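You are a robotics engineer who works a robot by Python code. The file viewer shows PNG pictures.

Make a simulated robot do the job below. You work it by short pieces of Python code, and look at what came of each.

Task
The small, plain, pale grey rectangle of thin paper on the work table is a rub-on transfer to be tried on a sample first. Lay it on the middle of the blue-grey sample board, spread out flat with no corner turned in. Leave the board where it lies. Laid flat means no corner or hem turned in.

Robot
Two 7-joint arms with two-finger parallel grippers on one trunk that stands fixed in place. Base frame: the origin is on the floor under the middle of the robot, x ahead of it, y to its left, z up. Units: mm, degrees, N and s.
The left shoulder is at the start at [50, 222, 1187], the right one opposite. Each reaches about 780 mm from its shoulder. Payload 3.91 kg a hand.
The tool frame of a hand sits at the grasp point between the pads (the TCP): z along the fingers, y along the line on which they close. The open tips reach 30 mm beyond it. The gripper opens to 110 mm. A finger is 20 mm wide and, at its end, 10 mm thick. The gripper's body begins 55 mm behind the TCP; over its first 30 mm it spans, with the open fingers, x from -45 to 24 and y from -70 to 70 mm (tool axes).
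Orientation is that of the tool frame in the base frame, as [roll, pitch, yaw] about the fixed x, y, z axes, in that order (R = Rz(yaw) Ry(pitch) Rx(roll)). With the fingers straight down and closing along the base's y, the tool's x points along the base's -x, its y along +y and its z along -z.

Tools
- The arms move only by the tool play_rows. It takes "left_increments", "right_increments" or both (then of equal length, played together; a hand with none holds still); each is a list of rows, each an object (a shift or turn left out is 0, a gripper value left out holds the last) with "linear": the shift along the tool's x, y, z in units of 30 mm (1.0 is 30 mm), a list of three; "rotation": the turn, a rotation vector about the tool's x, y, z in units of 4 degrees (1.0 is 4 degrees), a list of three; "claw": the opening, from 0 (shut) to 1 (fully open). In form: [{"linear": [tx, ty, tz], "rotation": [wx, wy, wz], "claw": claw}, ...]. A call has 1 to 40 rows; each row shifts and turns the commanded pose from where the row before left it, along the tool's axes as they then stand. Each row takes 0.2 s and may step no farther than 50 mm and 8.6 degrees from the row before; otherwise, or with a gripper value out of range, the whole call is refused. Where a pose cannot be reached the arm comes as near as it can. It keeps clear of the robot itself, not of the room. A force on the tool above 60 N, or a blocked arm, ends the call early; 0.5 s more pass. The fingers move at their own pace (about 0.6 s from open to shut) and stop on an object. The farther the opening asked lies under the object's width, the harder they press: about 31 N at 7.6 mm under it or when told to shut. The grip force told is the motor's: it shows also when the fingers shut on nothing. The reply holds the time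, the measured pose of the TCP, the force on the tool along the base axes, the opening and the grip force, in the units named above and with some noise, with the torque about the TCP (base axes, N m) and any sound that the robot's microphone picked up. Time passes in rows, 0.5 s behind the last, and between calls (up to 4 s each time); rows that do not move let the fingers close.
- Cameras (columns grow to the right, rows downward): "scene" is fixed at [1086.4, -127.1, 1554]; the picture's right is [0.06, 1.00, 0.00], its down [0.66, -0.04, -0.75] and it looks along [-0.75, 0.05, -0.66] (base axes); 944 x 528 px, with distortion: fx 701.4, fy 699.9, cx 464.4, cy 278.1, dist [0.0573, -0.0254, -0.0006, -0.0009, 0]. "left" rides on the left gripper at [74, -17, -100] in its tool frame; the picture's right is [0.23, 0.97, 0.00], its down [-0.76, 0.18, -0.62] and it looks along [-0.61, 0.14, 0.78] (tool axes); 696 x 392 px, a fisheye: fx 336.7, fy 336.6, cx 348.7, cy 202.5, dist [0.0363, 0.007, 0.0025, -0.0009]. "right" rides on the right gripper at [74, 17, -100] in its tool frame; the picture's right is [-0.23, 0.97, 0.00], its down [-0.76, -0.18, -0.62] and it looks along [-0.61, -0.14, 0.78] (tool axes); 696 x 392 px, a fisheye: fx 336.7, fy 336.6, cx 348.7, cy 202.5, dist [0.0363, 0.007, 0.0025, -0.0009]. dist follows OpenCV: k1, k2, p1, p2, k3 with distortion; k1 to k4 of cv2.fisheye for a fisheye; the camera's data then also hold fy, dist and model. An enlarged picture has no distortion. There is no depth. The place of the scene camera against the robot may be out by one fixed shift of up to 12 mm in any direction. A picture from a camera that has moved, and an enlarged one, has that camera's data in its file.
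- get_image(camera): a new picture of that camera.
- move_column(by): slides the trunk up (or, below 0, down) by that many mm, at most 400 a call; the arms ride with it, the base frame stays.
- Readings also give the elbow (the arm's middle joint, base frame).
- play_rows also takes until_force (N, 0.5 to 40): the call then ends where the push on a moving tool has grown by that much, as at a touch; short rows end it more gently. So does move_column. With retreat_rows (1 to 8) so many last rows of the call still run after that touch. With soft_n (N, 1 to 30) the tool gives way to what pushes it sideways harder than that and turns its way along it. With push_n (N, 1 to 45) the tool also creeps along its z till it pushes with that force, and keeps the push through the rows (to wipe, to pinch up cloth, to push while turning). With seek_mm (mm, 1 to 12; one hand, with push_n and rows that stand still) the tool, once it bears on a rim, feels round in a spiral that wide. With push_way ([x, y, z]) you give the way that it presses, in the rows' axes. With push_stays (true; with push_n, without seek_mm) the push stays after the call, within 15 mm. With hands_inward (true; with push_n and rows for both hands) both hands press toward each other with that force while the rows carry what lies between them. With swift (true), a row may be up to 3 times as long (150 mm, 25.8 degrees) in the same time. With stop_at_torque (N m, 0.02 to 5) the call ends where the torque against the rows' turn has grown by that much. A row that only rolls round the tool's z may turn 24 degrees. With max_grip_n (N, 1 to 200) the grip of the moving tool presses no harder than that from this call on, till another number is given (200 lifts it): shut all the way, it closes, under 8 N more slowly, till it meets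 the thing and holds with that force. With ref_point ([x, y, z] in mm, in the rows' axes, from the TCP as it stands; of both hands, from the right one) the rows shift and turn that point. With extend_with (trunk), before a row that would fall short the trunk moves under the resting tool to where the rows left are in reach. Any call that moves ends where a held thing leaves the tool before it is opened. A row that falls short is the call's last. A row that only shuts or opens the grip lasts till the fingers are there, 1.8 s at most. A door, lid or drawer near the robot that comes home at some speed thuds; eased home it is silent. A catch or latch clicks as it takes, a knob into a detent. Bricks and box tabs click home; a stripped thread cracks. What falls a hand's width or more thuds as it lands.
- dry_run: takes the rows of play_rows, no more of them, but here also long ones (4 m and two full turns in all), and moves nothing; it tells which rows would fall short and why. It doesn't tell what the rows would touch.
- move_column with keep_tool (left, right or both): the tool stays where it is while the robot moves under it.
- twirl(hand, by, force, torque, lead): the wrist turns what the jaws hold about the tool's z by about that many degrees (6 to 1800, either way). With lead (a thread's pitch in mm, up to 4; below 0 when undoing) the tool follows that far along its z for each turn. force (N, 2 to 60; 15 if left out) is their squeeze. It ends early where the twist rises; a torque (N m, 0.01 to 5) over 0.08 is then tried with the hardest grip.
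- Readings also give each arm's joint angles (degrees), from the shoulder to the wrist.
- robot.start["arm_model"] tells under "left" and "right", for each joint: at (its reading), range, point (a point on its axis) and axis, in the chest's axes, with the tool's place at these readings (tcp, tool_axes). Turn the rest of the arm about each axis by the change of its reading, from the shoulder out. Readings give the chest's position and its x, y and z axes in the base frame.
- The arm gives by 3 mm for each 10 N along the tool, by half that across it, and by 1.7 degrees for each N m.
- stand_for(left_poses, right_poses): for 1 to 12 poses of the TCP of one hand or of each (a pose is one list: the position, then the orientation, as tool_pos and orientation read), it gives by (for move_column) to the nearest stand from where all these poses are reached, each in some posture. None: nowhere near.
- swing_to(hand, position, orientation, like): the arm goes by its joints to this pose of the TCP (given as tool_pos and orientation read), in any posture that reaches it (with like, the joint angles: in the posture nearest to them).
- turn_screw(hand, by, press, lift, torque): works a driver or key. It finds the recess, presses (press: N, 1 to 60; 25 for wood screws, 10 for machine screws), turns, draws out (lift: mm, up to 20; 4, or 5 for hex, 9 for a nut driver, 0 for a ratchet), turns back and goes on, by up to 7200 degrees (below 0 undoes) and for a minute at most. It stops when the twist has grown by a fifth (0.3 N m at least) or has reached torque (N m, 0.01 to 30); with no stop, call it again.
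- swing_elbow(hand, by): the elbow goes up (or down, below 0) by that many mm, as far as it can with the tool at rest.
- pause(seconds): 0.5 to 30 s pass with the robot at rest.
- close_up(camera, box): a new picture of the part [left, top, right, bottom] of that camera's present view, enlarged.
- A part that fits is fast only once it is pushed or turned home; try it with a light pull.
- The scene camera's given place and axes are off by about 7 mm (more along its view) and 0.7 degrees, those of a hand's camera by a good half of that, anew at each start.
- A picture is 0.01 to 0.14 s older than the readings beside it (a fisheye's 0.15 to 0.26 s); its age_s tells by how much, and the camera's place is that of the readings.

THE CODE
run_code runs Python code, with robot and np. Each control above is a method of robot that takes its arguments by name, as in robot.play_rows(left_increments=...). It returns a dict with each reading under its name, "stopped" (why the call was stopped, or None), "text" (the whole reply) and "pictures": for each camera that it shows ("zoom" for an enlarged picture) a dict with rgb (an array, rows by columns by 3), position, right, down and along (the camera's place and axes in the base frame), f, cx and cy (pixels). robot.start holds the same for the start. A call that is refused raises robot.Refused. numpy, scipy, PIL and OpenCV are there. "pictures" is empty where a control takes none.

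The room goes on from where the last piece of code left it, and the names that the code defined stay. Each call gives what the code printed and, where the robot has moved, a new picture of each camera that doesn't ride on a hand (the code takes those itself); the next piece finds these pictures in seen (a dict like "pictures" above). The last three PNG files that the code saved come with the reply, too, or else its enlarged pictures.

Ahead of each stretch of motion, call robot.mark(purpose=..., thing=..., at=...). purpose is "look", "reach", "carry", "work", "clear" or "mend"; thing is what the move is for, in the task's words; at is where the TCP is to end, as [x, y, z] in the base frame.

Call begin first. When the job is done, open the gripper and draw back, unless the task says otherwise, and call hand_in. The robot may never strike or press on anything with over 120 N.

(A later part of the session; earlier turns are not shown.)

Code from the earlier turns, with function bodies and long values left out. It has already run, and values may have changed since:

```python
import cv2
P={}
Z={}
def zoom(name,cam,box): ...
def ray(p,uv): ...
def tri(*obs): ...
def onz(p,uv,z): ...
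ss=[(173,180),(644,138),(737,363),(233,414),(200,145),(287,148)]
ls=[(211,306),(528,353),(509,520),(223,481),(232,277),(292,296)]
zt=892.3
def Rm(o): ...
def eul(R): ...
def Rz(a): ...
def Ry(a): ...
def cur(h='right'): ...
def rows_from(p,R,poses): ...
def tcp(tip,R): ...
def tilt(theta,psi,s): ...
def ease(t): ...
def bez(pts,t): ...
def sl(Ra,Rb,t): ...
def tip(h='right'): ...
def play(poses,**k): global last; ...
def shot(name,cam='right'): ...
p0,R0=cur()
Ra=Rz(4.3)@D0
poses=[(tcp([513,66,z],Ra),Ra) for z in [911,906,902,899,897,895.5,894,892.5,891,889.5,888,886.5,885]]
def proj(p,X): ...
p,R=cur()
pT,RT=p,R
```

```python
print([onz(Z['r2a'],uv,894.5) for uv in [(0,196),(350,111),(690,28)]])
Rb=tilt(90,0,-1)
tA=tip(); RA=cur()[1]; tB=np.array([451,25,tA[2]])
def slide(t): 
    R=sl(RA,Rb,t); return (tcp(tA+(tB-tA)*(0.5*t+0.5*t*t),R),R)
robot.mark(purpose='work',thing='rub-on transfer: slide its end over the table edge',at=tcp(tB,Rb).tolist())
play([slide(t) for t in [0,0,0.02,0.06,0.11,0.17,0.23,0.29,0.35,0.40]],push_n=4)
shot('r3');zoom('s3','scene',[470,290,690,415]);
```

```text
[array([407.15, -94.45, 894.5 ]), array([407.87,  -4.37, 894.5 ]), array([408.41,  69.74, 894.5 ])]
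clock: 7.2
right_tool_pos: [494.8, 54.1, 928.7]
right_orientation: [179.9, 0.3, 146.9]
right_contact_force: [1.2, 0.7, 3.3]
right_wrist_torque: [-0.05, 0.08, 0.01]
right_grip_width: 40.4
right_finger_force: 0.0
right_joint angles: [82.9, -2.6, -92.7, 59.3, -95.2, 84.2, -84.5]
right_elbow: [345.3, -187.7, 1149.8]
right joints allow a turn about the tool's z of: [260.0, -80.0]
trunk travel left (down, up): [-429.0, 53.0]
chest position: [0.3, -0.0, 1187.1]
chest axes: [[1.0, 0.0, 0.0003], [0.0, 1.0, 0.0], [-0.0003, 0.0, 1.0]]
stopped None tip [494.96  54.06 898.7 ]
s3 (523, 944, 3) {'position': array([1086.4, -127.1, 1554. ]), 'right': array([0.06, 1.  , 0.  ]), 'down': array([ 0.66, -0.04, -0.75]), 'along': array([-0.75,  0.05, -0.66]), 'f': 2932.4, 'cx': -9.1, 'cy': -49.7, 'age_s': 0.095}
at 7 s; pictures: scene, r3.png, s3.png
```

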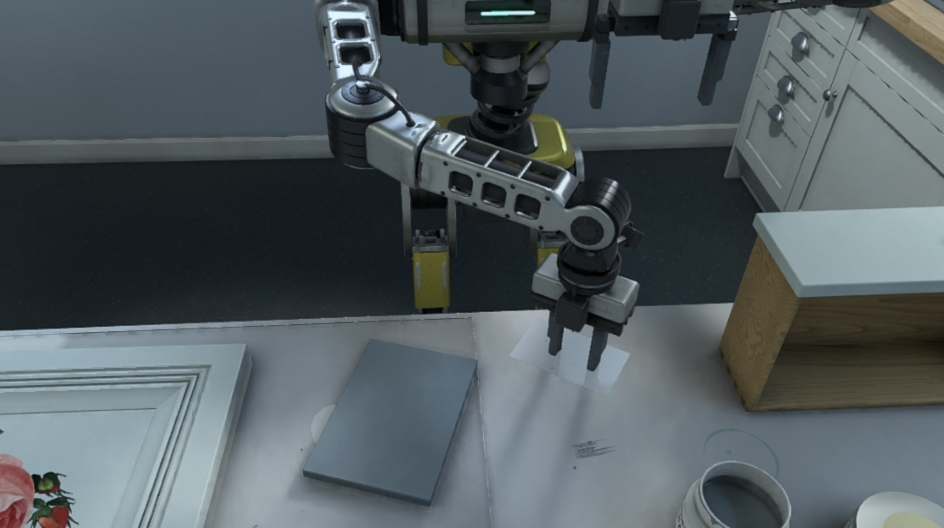

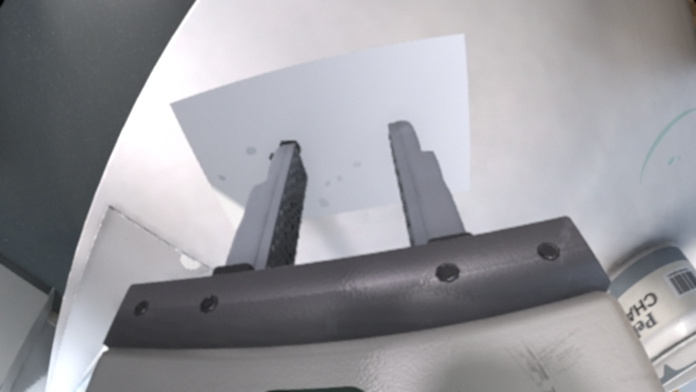

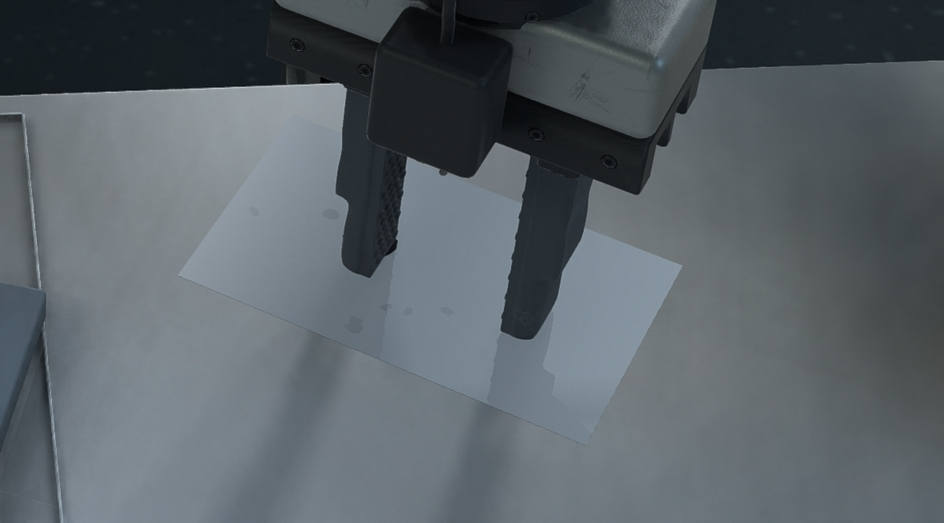

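```python
tA[2]=tB[2]=tip()[2]
play([slide(t) for t in [0.43,0.48,0.54,0.60,0.66,0.72,0.78,0.84,0.90,0.95,0.985,1.0]],push_n=3.5)
shot('r4');zoom('s4','scene',[450,260,670,385]);zoom('r4a','right',[100,40,340,280]);
```

```text
clock: 10.0
right_tool_pos: [452.7, 27.2, 929.7]
right_orientation: [180.0, -0.3, 89.8]
right_contact_force: [1.4, 0.4, 3.8]
right_wrist_torque: [-0.02, 0.04, 0.0]
right_grip_width: 40.5
right_finger_force: 0.1
right_joint angles: [81.8, 7.6, -92.0, 79.2, -97.3, 85.2, -17.7]
right_elbow: [343.6, -245.2, 1143.1]
right joints allow a turn about the tool's z of: [190.0, -150.0]
trunk travel left (down, up): [-429.0, 53.0]
chest position: [0.2, -0.0, 1187.2]
chest axes: [[1.0, 0.0, 0.0003], [0.0, 1.0, 0.0], [-0.0003, 0.0, 1.0]]
stopped None tip [452.7   27.36 899.7 ]
s4 (523, 944, 3) {'position': array([1086.4, -127.1, 1554. ]), 'right': array([0.06, 1.  , 0.  ]), 'down': array([ 0.66, -0.04, -0.75]), 'along': array([-0.75,  0.05, -0.66]), 'f': 2932.4, 'cx': 74.0, 'cy': 75.7, 'age_s': 0.107}
r4a (696, 696, 3) {'position': array([ 471.1,   98.2, 1031.3]), 'right': array([ 0.97, -0.23, -0.  ]), 'down': array([-0.18, -0.76,  0.62]), 'along': array([-0.15, -0.6 , -0.79]), 'f': 741.8, 'cx': 715.1, 'cy': 477.4, 'age_s': 0.218}
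at 10 s; pictures: scene, r4.png, s4.png, r4a.png
```

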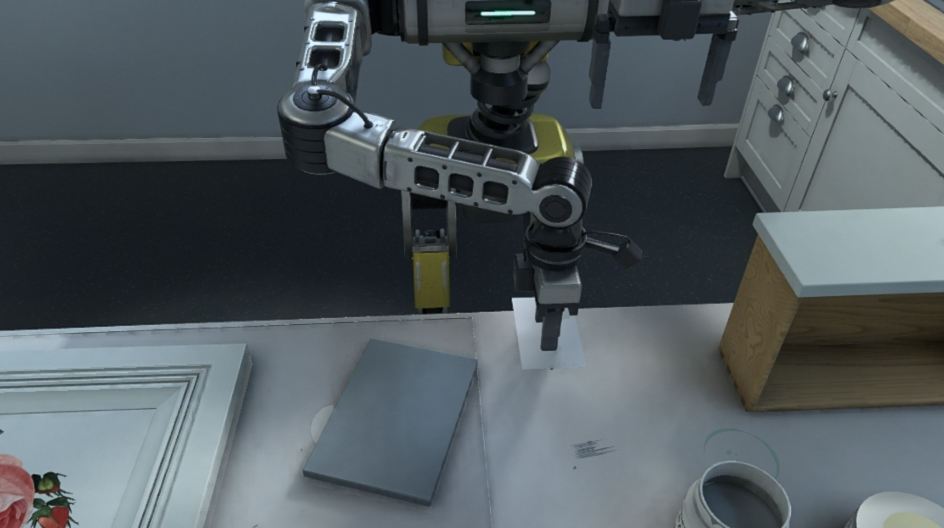

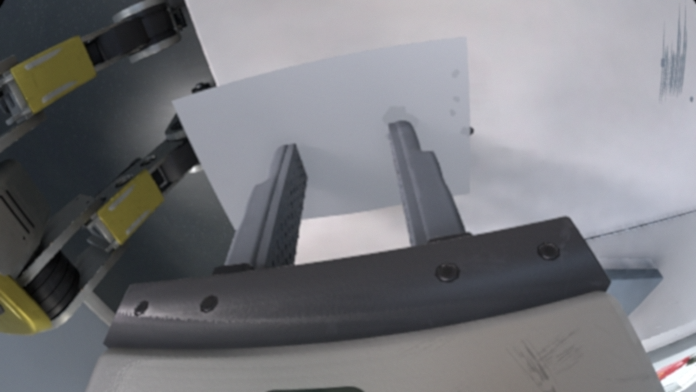

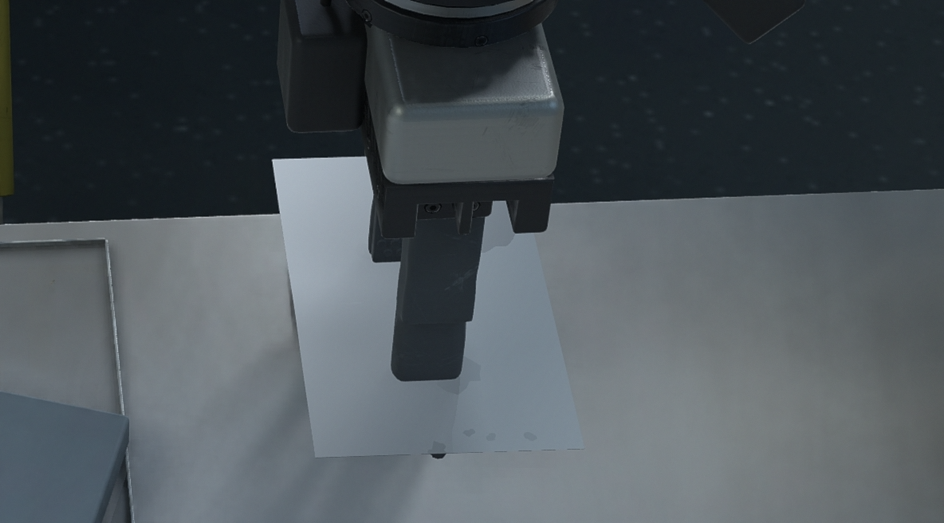

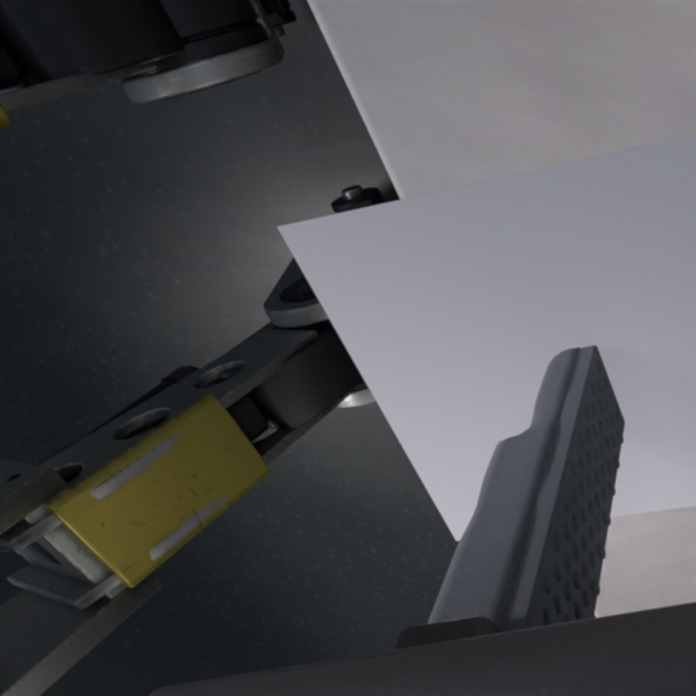

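```python
off=np.array([-3.4,-2.2,4.8])
def fixr(p,R):
    q=dict(p); q['position']=p['position']-R@off; return q
def fixs(p):
    q=dict(p); q['position']=p['position']-np.array([7,-8.4,0]); return q
R4=cur()[1]
print('right',[onz(fixr(Z['r4a'],R4),uv,899.5) for uv in [(278,226),(457,542),(398,199),(309,2)]],[onz(fixr(P['r4'],R4),uv,899.5) for uv in [(466,37),(470,193)]])
print('scene',[onz(fixs(Z['s4']),uv,899) for uv in [(273,159),(279,213),(315,457),(584,449),(900,190)]])
def arc_pre():
    t0=tip();R0_=cur()[1];Rc=tilt(35,0,-1)
    out=[(tcp(t0+[0,0,3],R0_),R0_,40),(tcp(t0+[0,0,11],R0_),R0_,40)]
    n=12
    for i in range(1,n+1):
        t=i/n; s=np.sin(t*np.pi/2)*0.5+0.5*t
        R=sl(R0_,Rc,0.5*ease(t)+0.5*t)
        out.append((tcp(bez([t0+[0,0,11],t0+[-5,0,45],[352,30,950],[358,30,908]],s),R),R,40))
    return out
poses=arc_pre()
for p,R,_ in poses: print(p+30*R[:,2],'lower tip',p+R@[0,-20,30],p+R@[0,-30,30],'upper',p+R@[0,20,30])
print(robot.dry_run(right_increments=rows_from(*cur(),poses))['text'])
```

```text
right [array([383.07,  73.49, 899.5 ]), array([379.94,  -7.94, 899.5 ]), array([407.11,  72.79, 899.5 ]), array([408.41, 103.5 , 899.5 ])] [array([513.89,  68.78, 899.5 ]), array([511.37, -11.52, 899.5 ])]
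scene [array([382.11,  -8.99, 899.  ]), array([407.52,  -9.98, 899.  ]), array([510.92, -11.37, 899.  ]), array([512.88,  68.31, 899.  ]), array([409.66, 191.9 , 899.  ])]
[452.7   27.36 902.7 ] lower tip [432.7   27.43 902.7 ] [422.7   27.46 902.7 ] upper [472.7   27.29 902.7 ]
[452.7   27.36 910.7 ] lower tip [432.7   27.43 910.7 ] [422.7   27.46 910.7 ] upper [472.7   27.29 910.7 ]
[448.22  27.44 920.6 ] lower tip [428.25  27.51 919.61] [418.26  27.54 919.12] upper [468.2   27.37 921.59]
[439.05  27.67 928.32] lower tip [419.18  27.73 926.02] [409.25  27.77 924.87] upper [458.91  27.6  930.63]
[426.82  27.98 933.76] lower tip [407.2   28.05 929.89] [397.39  28.08 927.95] upper [446.44  27.92 937.64]
[413.13  28.35 936.91] lower tip [393.93  28.41 931.29] [384.33  28.44 928.49] upper [432.32  28.29 942.52]
[399.41  28.73 937.86] lower tip [380.84  28.78 930.43] [371.56  28.81 926.71] upper [417.98  28.67 945.28]
[386.83  29.08 936.81] lower tip [369.09  29.13 927.57] [360.22  29.15 922.96] upper [404.57  29.04 946.04]
[376.2   29.39 934.05] lower tip [359.46  29.43 923.1 ] [351.1   29.45 917.62] upper [392.94  29.35 945.  ]
[368.    29.63 929.93] lower tip [352.39  29.67 917.42] [344.59  29.68 911.17] upper [383.6   29.6  942.44]
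[362.34  29.81 924.85] lower tip [347.91  29.83 911.  ] [340.7   29.84 904.08] upper [376.77  29.79 938.7 ]
[359.07  29.93 919.24] lower tip [345.79  29.94 904.28] [339.15  29.95 896.81] upper [372.36  29.91 934.19]
[357.8   29.98 913.49] lower tip [345.53  29.99 897.7 ] [339.4   29.99 889.8 ] upper [370.07  29.98 929.29]
[358.  30. 908.] lower tip [346.53  30.   891.62] [340.79  30.   883.43] upper [369.47  30.   924.38]
every row is in reach
at 10 s; pictures: scene
```

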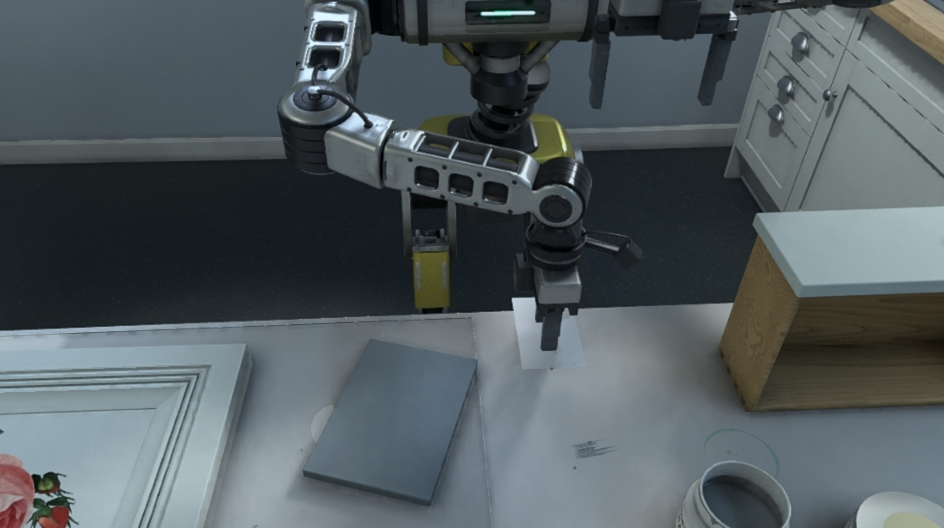

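```python
t0=tip();R0_=cur()[1];Rc=tilt(35,-1.5,-1)
poses=[(tcp(t0+[0,0,3],R0_),R0_),(tcp(t0+[0,0,10],R0_),R0_)]
n=12
for i in range(1,n+1):
    t=i/n; s=np.sin(t*np.pi/2)*0.5+0.5*t
    R=sl(R0_,Rc,0.5*ease(t)+0.5*t)
    poses.append((tcp(bez([t0+[0,0,10],t0+[-5,0,40],[366,31,950],[374,31.5,905]],s),R),R))
d=robot.dry_run(right_increments=rows_from(*cur(),poses))['text'];print(d)
if 'every row' in d:
    robot.mark(purpose='reach',thing='rub-on transfer: its overhanging end',at=tcp([403,31,903],Rc).tolist())
    play(poses)
    shot('r5');zoom('s5','scene',[450,260,670,385]);zoom('r5a','right',[240,40,480,280]);
```

```text
every row is in reach
clock: 13.3
right_tool_pos: [347.9, 31.7, 920.5]
right_orientation: [125.1, 0.1, 88.3]
right_contact_force: [-0.1, 0.5, 0.4]
right_wrist_torque: [0.03, -0.01, -0.01]
right_grip_width: 40.5
right_finger_force: 0.0
right_joint angles: [89.7, -7.7, -123.1, 118.7, -145.6, 102.3, 48.4]
right_elbow: [341.8, -166.5, 1174.6]
right joints allow a turn about the tool's z of: [140.0, -240.0]
trunk travel left (down, up): [-429.0, 53.0]
chest position: [-0.2, 0.1, 1184.9]
chest axes: [[1.0, 0.0, 0.0], [0.0, 1.0, 0.0], [0.0, 0.0, 1.0]]
stopped None tip [372.43  30.94 903.25]
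s5 (523, 944, 3) {'position': array([1086.4, -127.1, 1554. ]), 'right': array([0.06, 1.  , 0.  ]), 'down': array([ 0.66, -0.04, -0.75]), 'along': array([-0.75,  0.05, -0.66]), 'f': 2932.4, 'cx': 74.0, 'cy': 75.7, 'age_s': 0.096}
r5a (696, 696, 3) {'position': array([278. , 105.7, 992.6]), 'right': array([ 0.55, -0.24,  0.8 ]), 'down': array([-0.63, -0.74,  0.22]), 'along': array([ 0.54, -0.62, -0.56]), 'f': 870.8, 'cx': 312.3, 'cy': 478.6, 'age_s': 0.206}
at 13 s; pictures: scene, r5.png, s5.png, r5a.png
```

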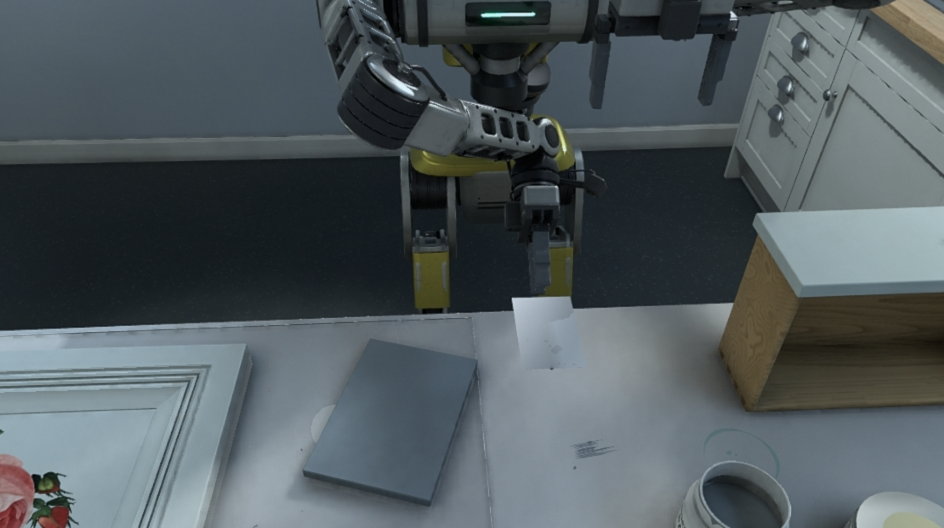

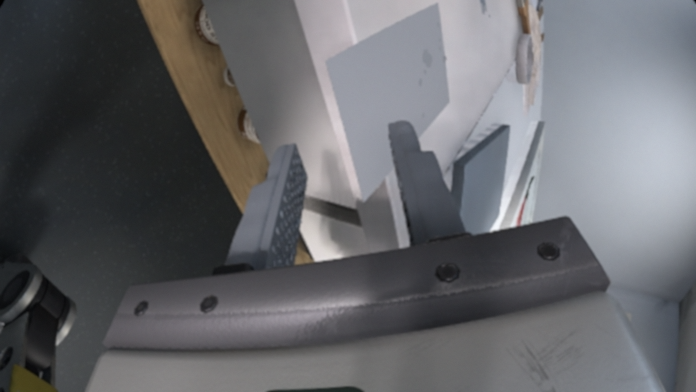

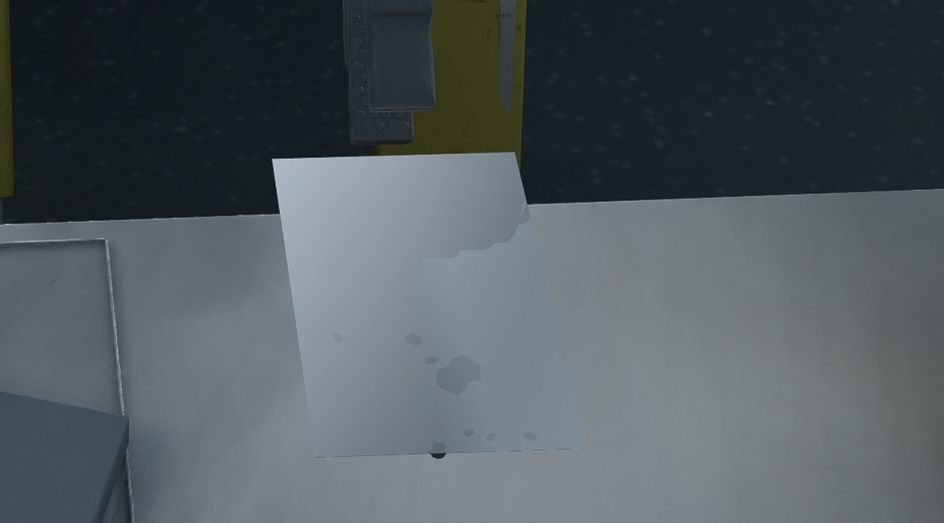

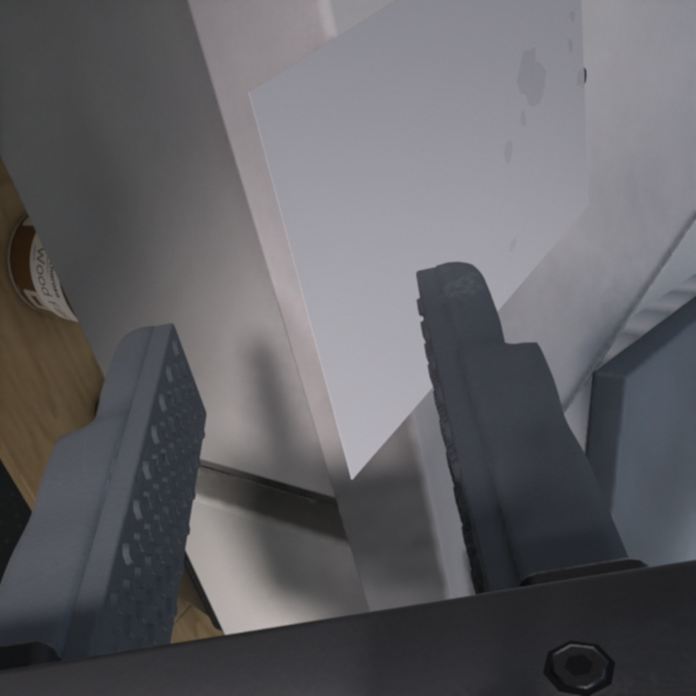

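```python
p5,R5=cur()
a=fixr(Z['r5a'],R5); s_=fixs(Z['s5'])
print('near corners',tri((a,(249,93)),(s_,(515,152))),tri((a,(352,479)),(s_,(273,159))))
print('far',tri((a,(589,206)),(s_,(315,457))),tri((fixr(P['r5'],R5),(438,3)),(s_,(584,449))))
print('table edge',tri((a,(328,38)),(s_,(527,204))),tri((a,(413,413)),(s_,(279,213))))
print('lower tip',tri((a,(173,323)),(s_,(413,143))),tri((a,(206,414)),(s_,(351,144))),p5+R5@[10,-20.25,30],p5+R5@[-10,-20.25,30])
print('upper tip',tri((a,(417,271)),(s_,(434,110))),p5+R5@[10,20.25,30])
```

```text
near corners (array([382.95,  70.9 , 898.2 ]), [0.0, 0.0]) (array([381.07,  -9.19, 898.38]), [0.4, 0.4])
far (array([511.21, -11.54, 899.41]), [0.1, 0.1]) (array([513.03,  68.48, 899.14]), [0.2, 0.2])
table edge (array([406.95,  70.8 , 897.49]), [0.2, 0.2]) (array([406.73, -10.33, 898.67]), [0.5, 0.5])
lower tip (array([362.08,  40.57, 885.22]), [0.8, 0.8]) (array([361.35,  20.17, 885.04]), [0.3, 0.3]) [361.09  41.25 886.66] [360.5   21.26 886.7 ]
upper tip (array([385.71,  40.89, 921.47]), [0.9, 0.9]) [384.37  40.62 919.8 ]
at 13 s; pictures: none, as the robot has not moved
```

```python
t0=tip(); tg=np.array([404,30.5,900.5])
robot.mark(purpose='reach',thing='rub-on transfer: its overhanging end',at=tcp(tg,Rc).tolist())
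poses=[(tcp(t0+(tg-t0)*s,Rc),Rc,w) for s,w in [(0.15,40),(0.45,40),(0.75,36),(0.93,31),(1,25),(1,18),(1,12),(1,0),(1,0)]]
play(poses)
shot('r6');zoom('s6','scene',[450,260,670,385]);zoom('r6a','right',[240,0,480,240]);
```

```text
clock: 16.0
right_tool_pos: [379.2, 31.7, 919.4]
right_orientation: [125.3, 0.3, 88.4]
right_contact_force: [-0.6, 0.3, -0.6]
right_mean force: [0.1, 0.08, 0.0]
right_wrist_torque: [0.02, -0.02, 0.0]
right_grip_width: 1.3
right_finger_force: 31.3
right_joint angles: [91.0, -5.3, -123.7, 114.8, -146.5, 96.6, 45.1]
right_elbow: [345.3, -180.5, 1177.8]
right joints allow a turn about the tool's z of: [140.0, -230.0]
trunk travel left (down, up): [-429.0, 53.0]
chest position: [-0.2, 0.1, 1184.9]
chest axes: [[1.0, 0.0, 0.0], [0.0, 1.0, 0.0], [0.0, 0.0, 1.0]]
stopped None tip [403.67  30.93 902.06]
s6 (523, 944, 3) {'position': array([1086.4, -127.1, 1554. ]), 'right': array([0.06, 1.  , 0.  ]), 'down': array([ 0.66, -0.04, -0.75]), 'along': array([-0.75,  0.05, -0.66]), 'f': 2932.4, 'cx': 74.0, 'cy': 75.7, 'age_s': 0.108}
r6a (696, 696, 3) {'position': array([310. , 107. , 989.2]), 'right': array([ 0.56, -0.24,  0.8 ]), 'down': array([-0.63, -0.74,  0.22]), 'along': array([ 0.54, -0.63, -0.56]), 'f': 832.6, 'cx': 312.3, 'cy': 595.1, 'age_s': 0.219}
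at 16 s; pictures: scene, r6.png, s6.png, r6a.png
```

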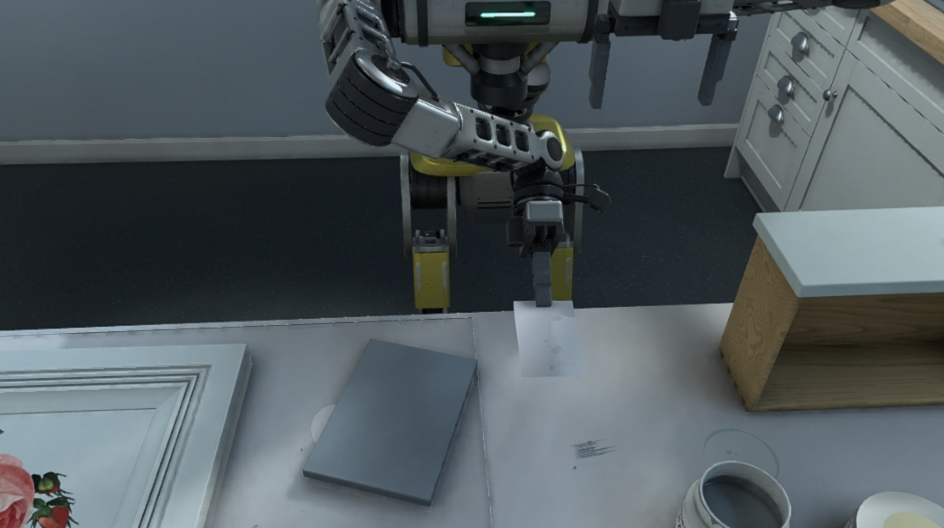

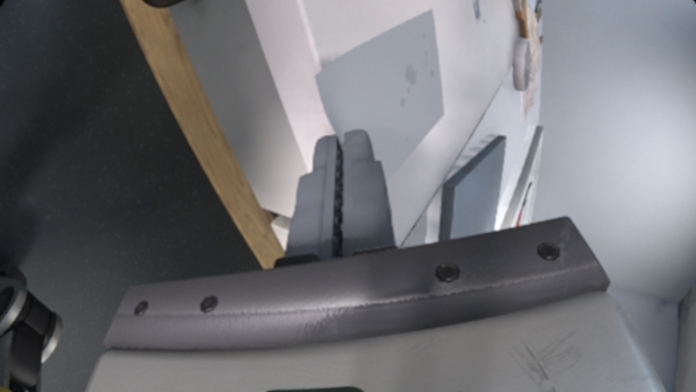

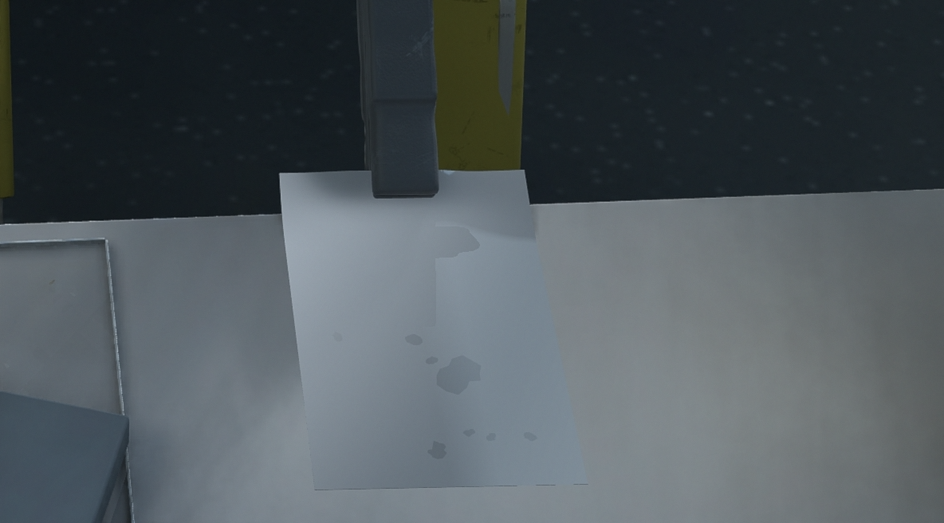

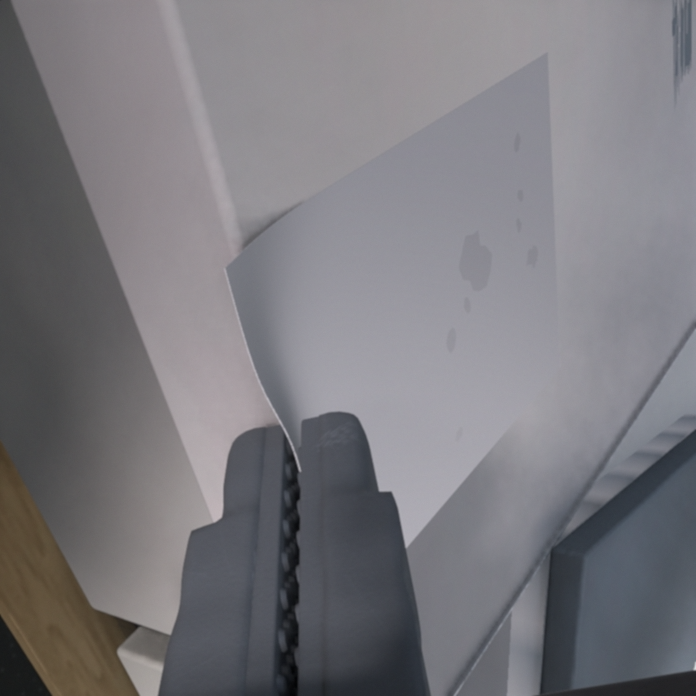

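```python
p6,R6=cur()
a=fixr(Z['r6a'],R6); s_=fixs(Z['s6'])
print('near',tri((a,(226,268)),(s_,(524,170))),'far',tri((a,(547,53)),(s_,(588,484))),onz(s_,(315,490),899))
o,d=ray(a,(300,468)); o=R6.T@(o-p6); d=R6.T@d; print('edge in tool',o+d*(10-o[0])/d[0])
print('board corner',tri((fixr(Z['r5a'],R5),(624,376)),(fixs(Z['s5']),(128,417)),(fixr(Z['r2a'],RT),(366,557)),(a,(580,557))))
print('far corner',tri((fixr(P['r6'],R6),(505,136)),(fixs(Z['s_board']),(421,473))))
for zb in (912,914):
    B=np.array([onz(fixs(Z['s_board']),uv,zb) for uv in [(262,49),(543,105),(421,473),(88,391)]])
    print(B,B.mean(0),[np.linalg.norm(B[i]-B[i-1]).round(1) for i in range(4)],np.degrees(np.arctan2(*(B[2]+B[3]-B[0]-B[1])[[1,0]])))
```

```text
near (array([397.27,  71.58, 903.21]), [0.8, 0.8]) far (array([525.82,  68.08, 898.23]), [1.0, 1.0]) [523.53 -12.95 899.  ]
edge in tool [10.    0.64 15.7 ]
board corner (array([503.15, -65.87, 911.29]), [0.5, 0.4, 1.0, 1.5])
far corner (array([ 690.03, -126.97,  908.94]), [1.5, 1.5])
[[ 459.21 -198.14  912.  ]
 [ 503.65  -66.17  912.  ]
 [ 690.94 -128.19  912.  ]
 [ 645.6  -261.12  912.  ]] [ 574.85 -163.4   912.  ] [np.float64(196.7), np.float64(139.3), np.float64(197.3), np.float64(140.5)] -18.49548512049935
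[[ 461.14 -197.89  914.  ]
 [ 505.45  -66.33  914.  ]
 [ 692.15 -128.16  914.  ]
 [ 646.95 -260.68  914.  ]] [ 576.42 -163.26  914.  ] [np.float64(196.1), np.float64(138.8), np.float64(196.7), np.float64(140.0)] -18.495485120499332
at 16 s; pictures: none, as the robot has not moved
```

```python
C=np.array([574,-163,911.]); psi=-18.5
u=np.array([np.cos(np.radians(psi)),np.sin(np.radians(psi)),0]); v=np.array([-u[1],u[0],0]); ez=np.array([0,0,1.])
Rd=tilt(35,psi,-1)
t0=tip();R0_=cur()[1]; t1=C-32*u+122*ez
n=18
poses=[]
for i in range(1,n+1):
    s=ease(i/n); R=sl(R0_,Rd,ease(s))
    poses.append((tcp(bez([t0,t0+[15,0,135],[470,-50,1055],t1],s),R),R))
d=robot.dry_run(right_increments=rows_from(*cur(),poses))['text'];print(d)
if 'every row' in d:
    robot.mark(purpose='carry',thing='rub-on transfer',at=tcp(C-52*u+11*ez,Rd).tolist())
    play(poses)
    shot('r7');zoom('s7','scene',[290,230,590,510]);zoom('l7','left',[0,20,260,220]);
```

```text
every row is in reach
clock: 20.0
right_tool_pos: [521.0, -146.8, 1048.4]
right_orientation: [125.0, 0.1, 72.0]
right_contact_force: [-0.3, -0.3, 0.8]
right_wrist_torque: [-0.03, 0.0, 0.01]
right_grip_width: 1.3
right_finger_force: 31.2
right_joint angles: [108.5, 30.6, -116.7, 115.4, -137.0, 83.6, 22.2]
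right_elbow: [305.0, -358.1, 1262.4]
right joints allow a turn about the tool's z of: [180.0, -210.0]
trunk travel left (down, up): [-429.0, 53.0]
chest position: [1.0, 0.8, 1186.3]
chest axes: [[1.0, 0.0, 0.0], [0.0, 1.0, 0.0], [0.0, 0.0, 1.0]]
stopped None tip [ 544.36 -154.42 1031.19]
s7 (523, 944, 3) {'position': array([1086.4, -127.1, 1554. ]), 'right': array([0.06, 1.  , 0.  ]), 'down': array([ 0.66, -0.04, -0.75]), 'along': array([-0.75,  0.05, -0.66]), 'f': 1313.5, 'cx': 517.0, 'cy': 90.1, 'age_s': 0.102}
l7 (696, 696, 3) {'position': array([ 307.9,  112. , 1315.2]), 'right': array([-0.23,  0.97, -0.  ]), 'down': array([0.76, 0.18, 0.62]), 'along': array([ 0.61,  0.14, -0.78]), 'f': 465.3, 'cx': 821.0, 'cy': 544.9, 'age_s': 0.183}
at 20 s; pictures: scene, r7.png, s7.png, l7.png
```

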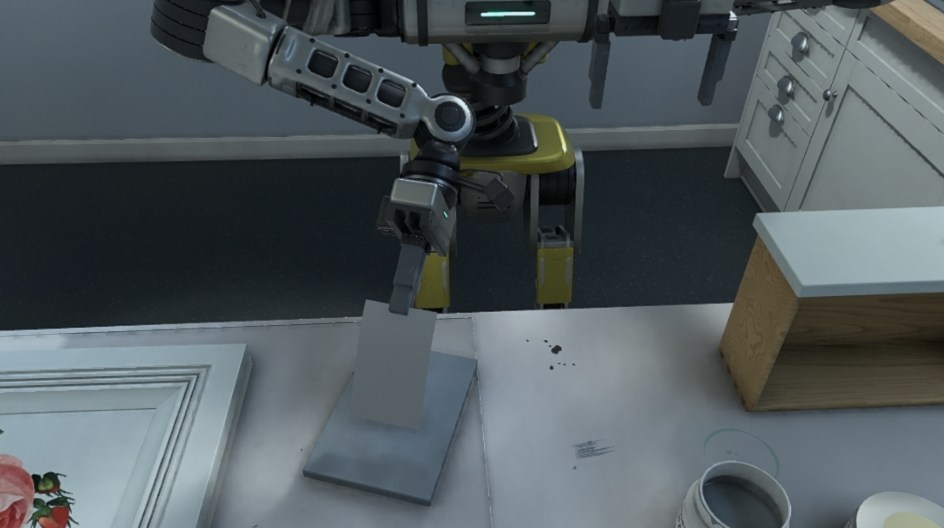

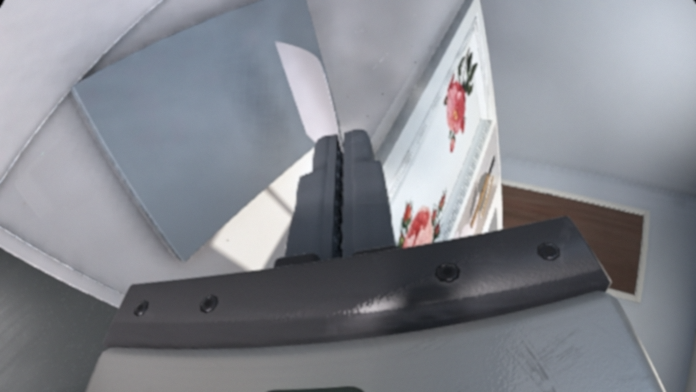

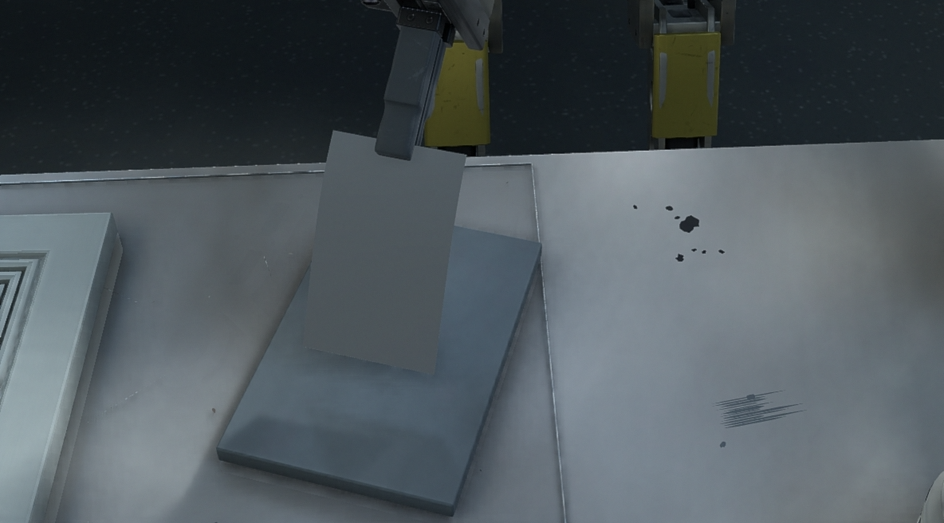

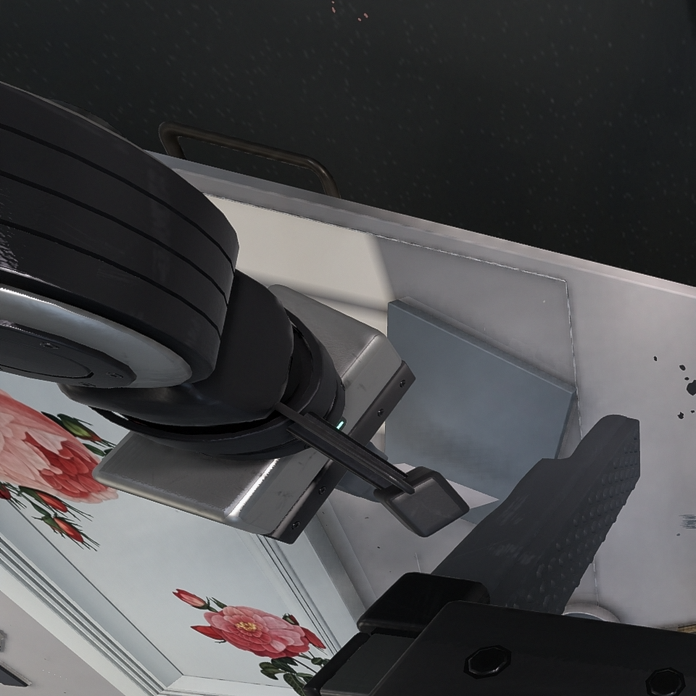

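```python
p7,R7=cur()
a=fixr(P['r7'],R7); s_=fixs(Z['s7'])
def loc(X): X=np.array(X)-C; return np.array([X@u,X@v,X[2]])
for nm,x,y in [('far L',(276,42),(435,375)),('far R',(313,143),(305,347)),('near L',(320,58),(466,154)),('board',(77,91),(541,243))]:
    X,e=tri((a,x),(s_,y)); print(nm,X,e,loc(X))
X,e=tri((a,(186,260)),(fixs(Z['s_board']),(262,49)));print(X,e,loc(X))
print('tip',loc(tip()))
zoom('r7a','right',[220,10,400,190]);
```

```text
far L [ 620.07 -135.42  933.25] [1.2, 1.2] [34.94 40.77 22.25]
far R [ 594.94 -214.1   936.11] [2.7, 2.7] [ 36.07 -41.82  25.11]
near L [ 551.72 -109.18 1039.71] [4.9, 4.9] [-38.21  43.97 128.71]
board [504.2  -66.16 912.86] [0.2, 0.2] [-96.92  69.69   1.86]
[ 462.  -196.5  913. ] [1.9, 1.9] [-95.58 -67.3    2.  ]
tip [-30.83  -1.27 120.19]
r7a (696, 696, 3) {'position': array([ 475.8,  -53.3, 1119.5]), 'right': array([ 0.46, -0.39,  0.8 ]), 'down': array([-0.82, -0.53,  0.21]), 'along': array([ 0.34, -0.75, -0.56]), 'f': 1106.4, 'cx': 500.1, 'cy': 736.9, 'age_s': 0.213}
at 20 s; pictures: r7a.png
```

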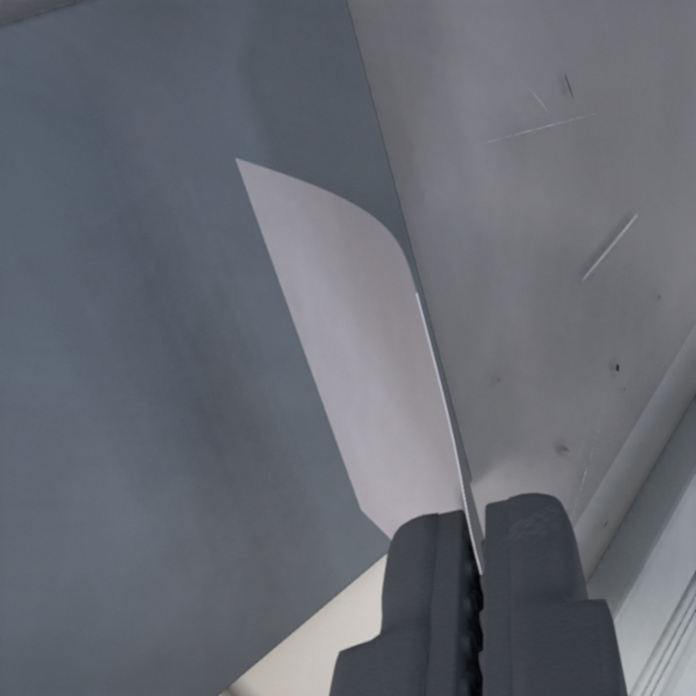

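```python
C=np.array([574.8,-163.2,912.])
t0=tip()
l0=loc(t0)
way=[(-26,119),(-16,116),(-5,110),(2,103),(3.5,98)]
for ph,e in zip([53,48.5,43.5,38,32.5,27,22,17.5,13.5,10.3,8,6.7,6.2],np.linspace(70,66,13)):
    way.append((e-117*np.cos(np.radians(ph)),117*np.sin(np.radians(ph))))
print(np.array(way))
poses=[(tcp(C+a_*u+h*ez,Rd),Rd) for a_,h in way]
d=robot.dry_run(right_increments=rows_from(*cur(),poses))['text'];print(d)
if 'every row' in d:
    robot.mark(purpose='carry',thing='rub-on transfer onto the sample board',at=poses[-1][0].tolist())
    play(poses); print(loc(tip()))
    shot('r8');zoom('s8','scene',[270,320,630,520]);zoom('r8a','right',[240,0,480,240]);
```

```text
[[-26.   119.  ]
 [-16.   116.  ]
 [ -5.   110.  ]
 [  2.   103.  ]
 [  3.5   98.  ]
 [ -0.41  93.44]
 [ -7.86  87.63]
 [-15.54  80.54]
 [-23.2   72.03]
 [-30.01  62.86]
 [-35.91  53.12]
 [-40.48  43.83]
 [-43.92  35.18]
 [-46.43  27.31]
 [-48.11  20.92]
 [-49.19  16.28]
 [-49.87  13.65]
 [-50.32  12.64]]
every row is in reach
clock: 23.7
right_tool_pos: [505.9, -138.2, 941.6]
right_orientation: [124.9, 0.0, 71.0]
right_contact_force: [0.3, -0.1, -0.8]
right_wrist_torque: [-0.02, 0.04, 0.02]
right_grip_width: 1.3
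right_finger_force: 30.7
right_joint angles: [94.5, 25.3, -122.9, 111.6, -150.5, 84.7, 33.7]
right_elbow: [326.6, -331.7, 1196.3]
right joints allow a turn about the tool's z of: [150.0, -220.0]
trunk travel left (down, up): [-429.0, 53.0]
chest position: [0.5, 0.8, 1186.2]
chest axes: [[1.0, 0.0, -0.0001], [0.0, 1.0, 0.0], [0.0001, 0.0, 1.0]]
stopped None tip [ 529.16 -146.21  924.44]
[-48.67   1.63  12.44]
s8 (523, 944, 3) {'position': array([1086.4, -127.1, 1554. ]), 'right': array([0.06, 1.  , 0.  ]), 'down': array([ 0.66, -0.04, -0.75]), 'along': array([-0.75,  0.05, -0.66]), 'f': 1841.8, 'cx': 509.0, 'cy': -109.8, 'age_s': 0.063}
r8a (696, 696, 3) {'position': array([ 461. ,  -46. , 1013.6]), 'right': array([ 0.45, -0.4 ,  0.8 ]), 'down': array([-0.83, -0.52,  0.21]), 'along': array([ 0.33, -0.75, -0.56]), 'f': 832.6, 'cx': 312.3, 'cy': 595.1, 'age_s': 0.207}
at 24 s; pictures: scene, r8.png, s8.png, r8a.png
```

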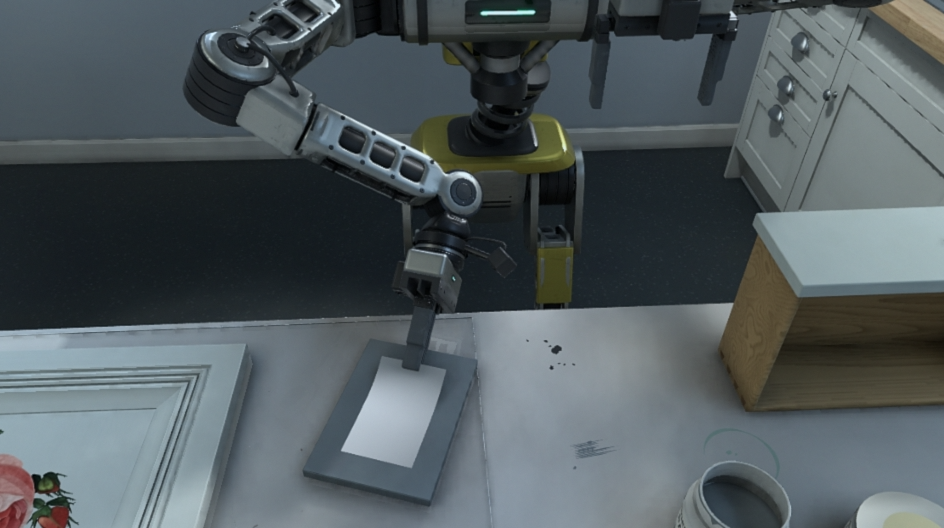

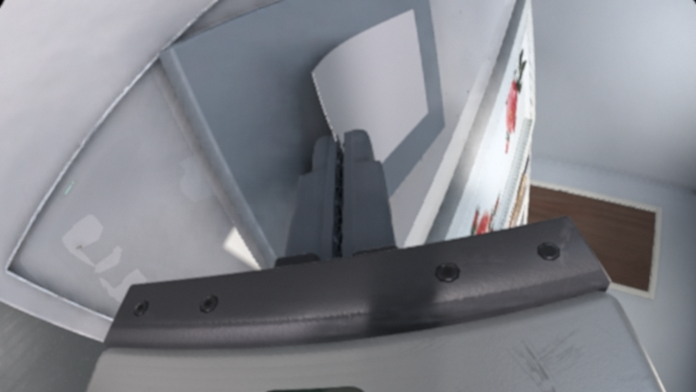

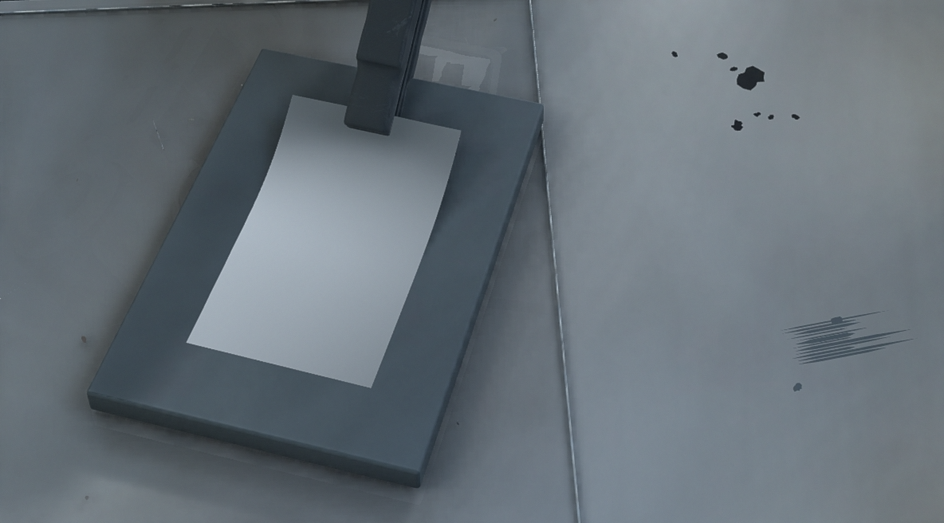

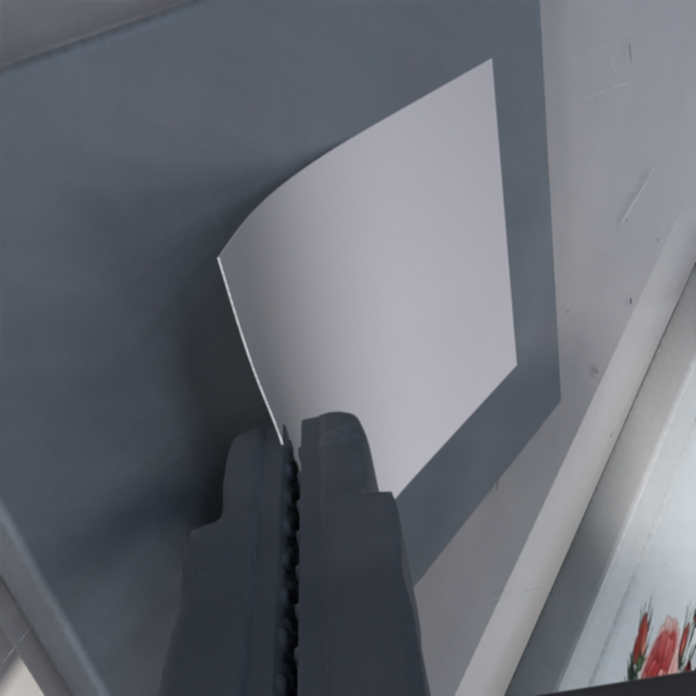

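```python
p8,R8=cur()
a=fixr(Z['r8a'],R8); s_=fixs(Z['s8'])
print('board',[loc(onz(s_,uv,912)) for uv in [(262,49),(543,105),(421,473),(88,391)]])
print('far',[loc(onz(s_,uv,912.5)) for uv in [(187,342),(372,388)]])
for x,y in [((492,58),(372,388)),((517,364),(187,342)),((218,259),(461,129))]:
    X,e=tri((a,x),(s_,y));print(loc(X),e)
zoom('r8b','right',[300,100,380,180]);zoom('s8b','scene',[340,325,500,415]);
```

```text
board [array([-98.53, -69.81,   0.  ]), array([-98.26,  69.44,   0.  ]), array([99.03, 70.06,  0.  ]), array([ 98.21, -70.39,   0.  ])]
far [array([ 66.48, -40.59,   0.5 ]), array([67.84, 39.95,  0.5 ])]
[68.26 42.18  0.53] [2.2, 2.2]
[ 67.92 -37.81   0.63] [2.6, 2.6]
[-58.68  43.26  17.86] [2.0, 2.0]
r8b (696, 696, 3) {'position': array([ 461. ,  -46. , 1013.6]), 'right': array([ 0.45, -0.4 ,  0.8 ]), 'down': array([-0.83, -0.52,  0.21]), 'along': array([ 0.33, -0.75, -0.56]), 'f': 2596.4, 'cx': 417.5, 'cy': 843.8, 'age_s': 0.207}
s8b (523, 944, 3) {'position': array([1086.4, -127.1, 1554. ]), 'right': array([0.06, 1.  , 0.  ]), 'down': array([ 0.66, -0.04, -0.75]), 'along': array([-0.75,  0.05, -0.66]), 'f': 4071.6, 'cx': 728.7, 'cy': -272.2, 'age_s': 0.063}
at 24 s; pictures: r8b.png, s8b.png
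```

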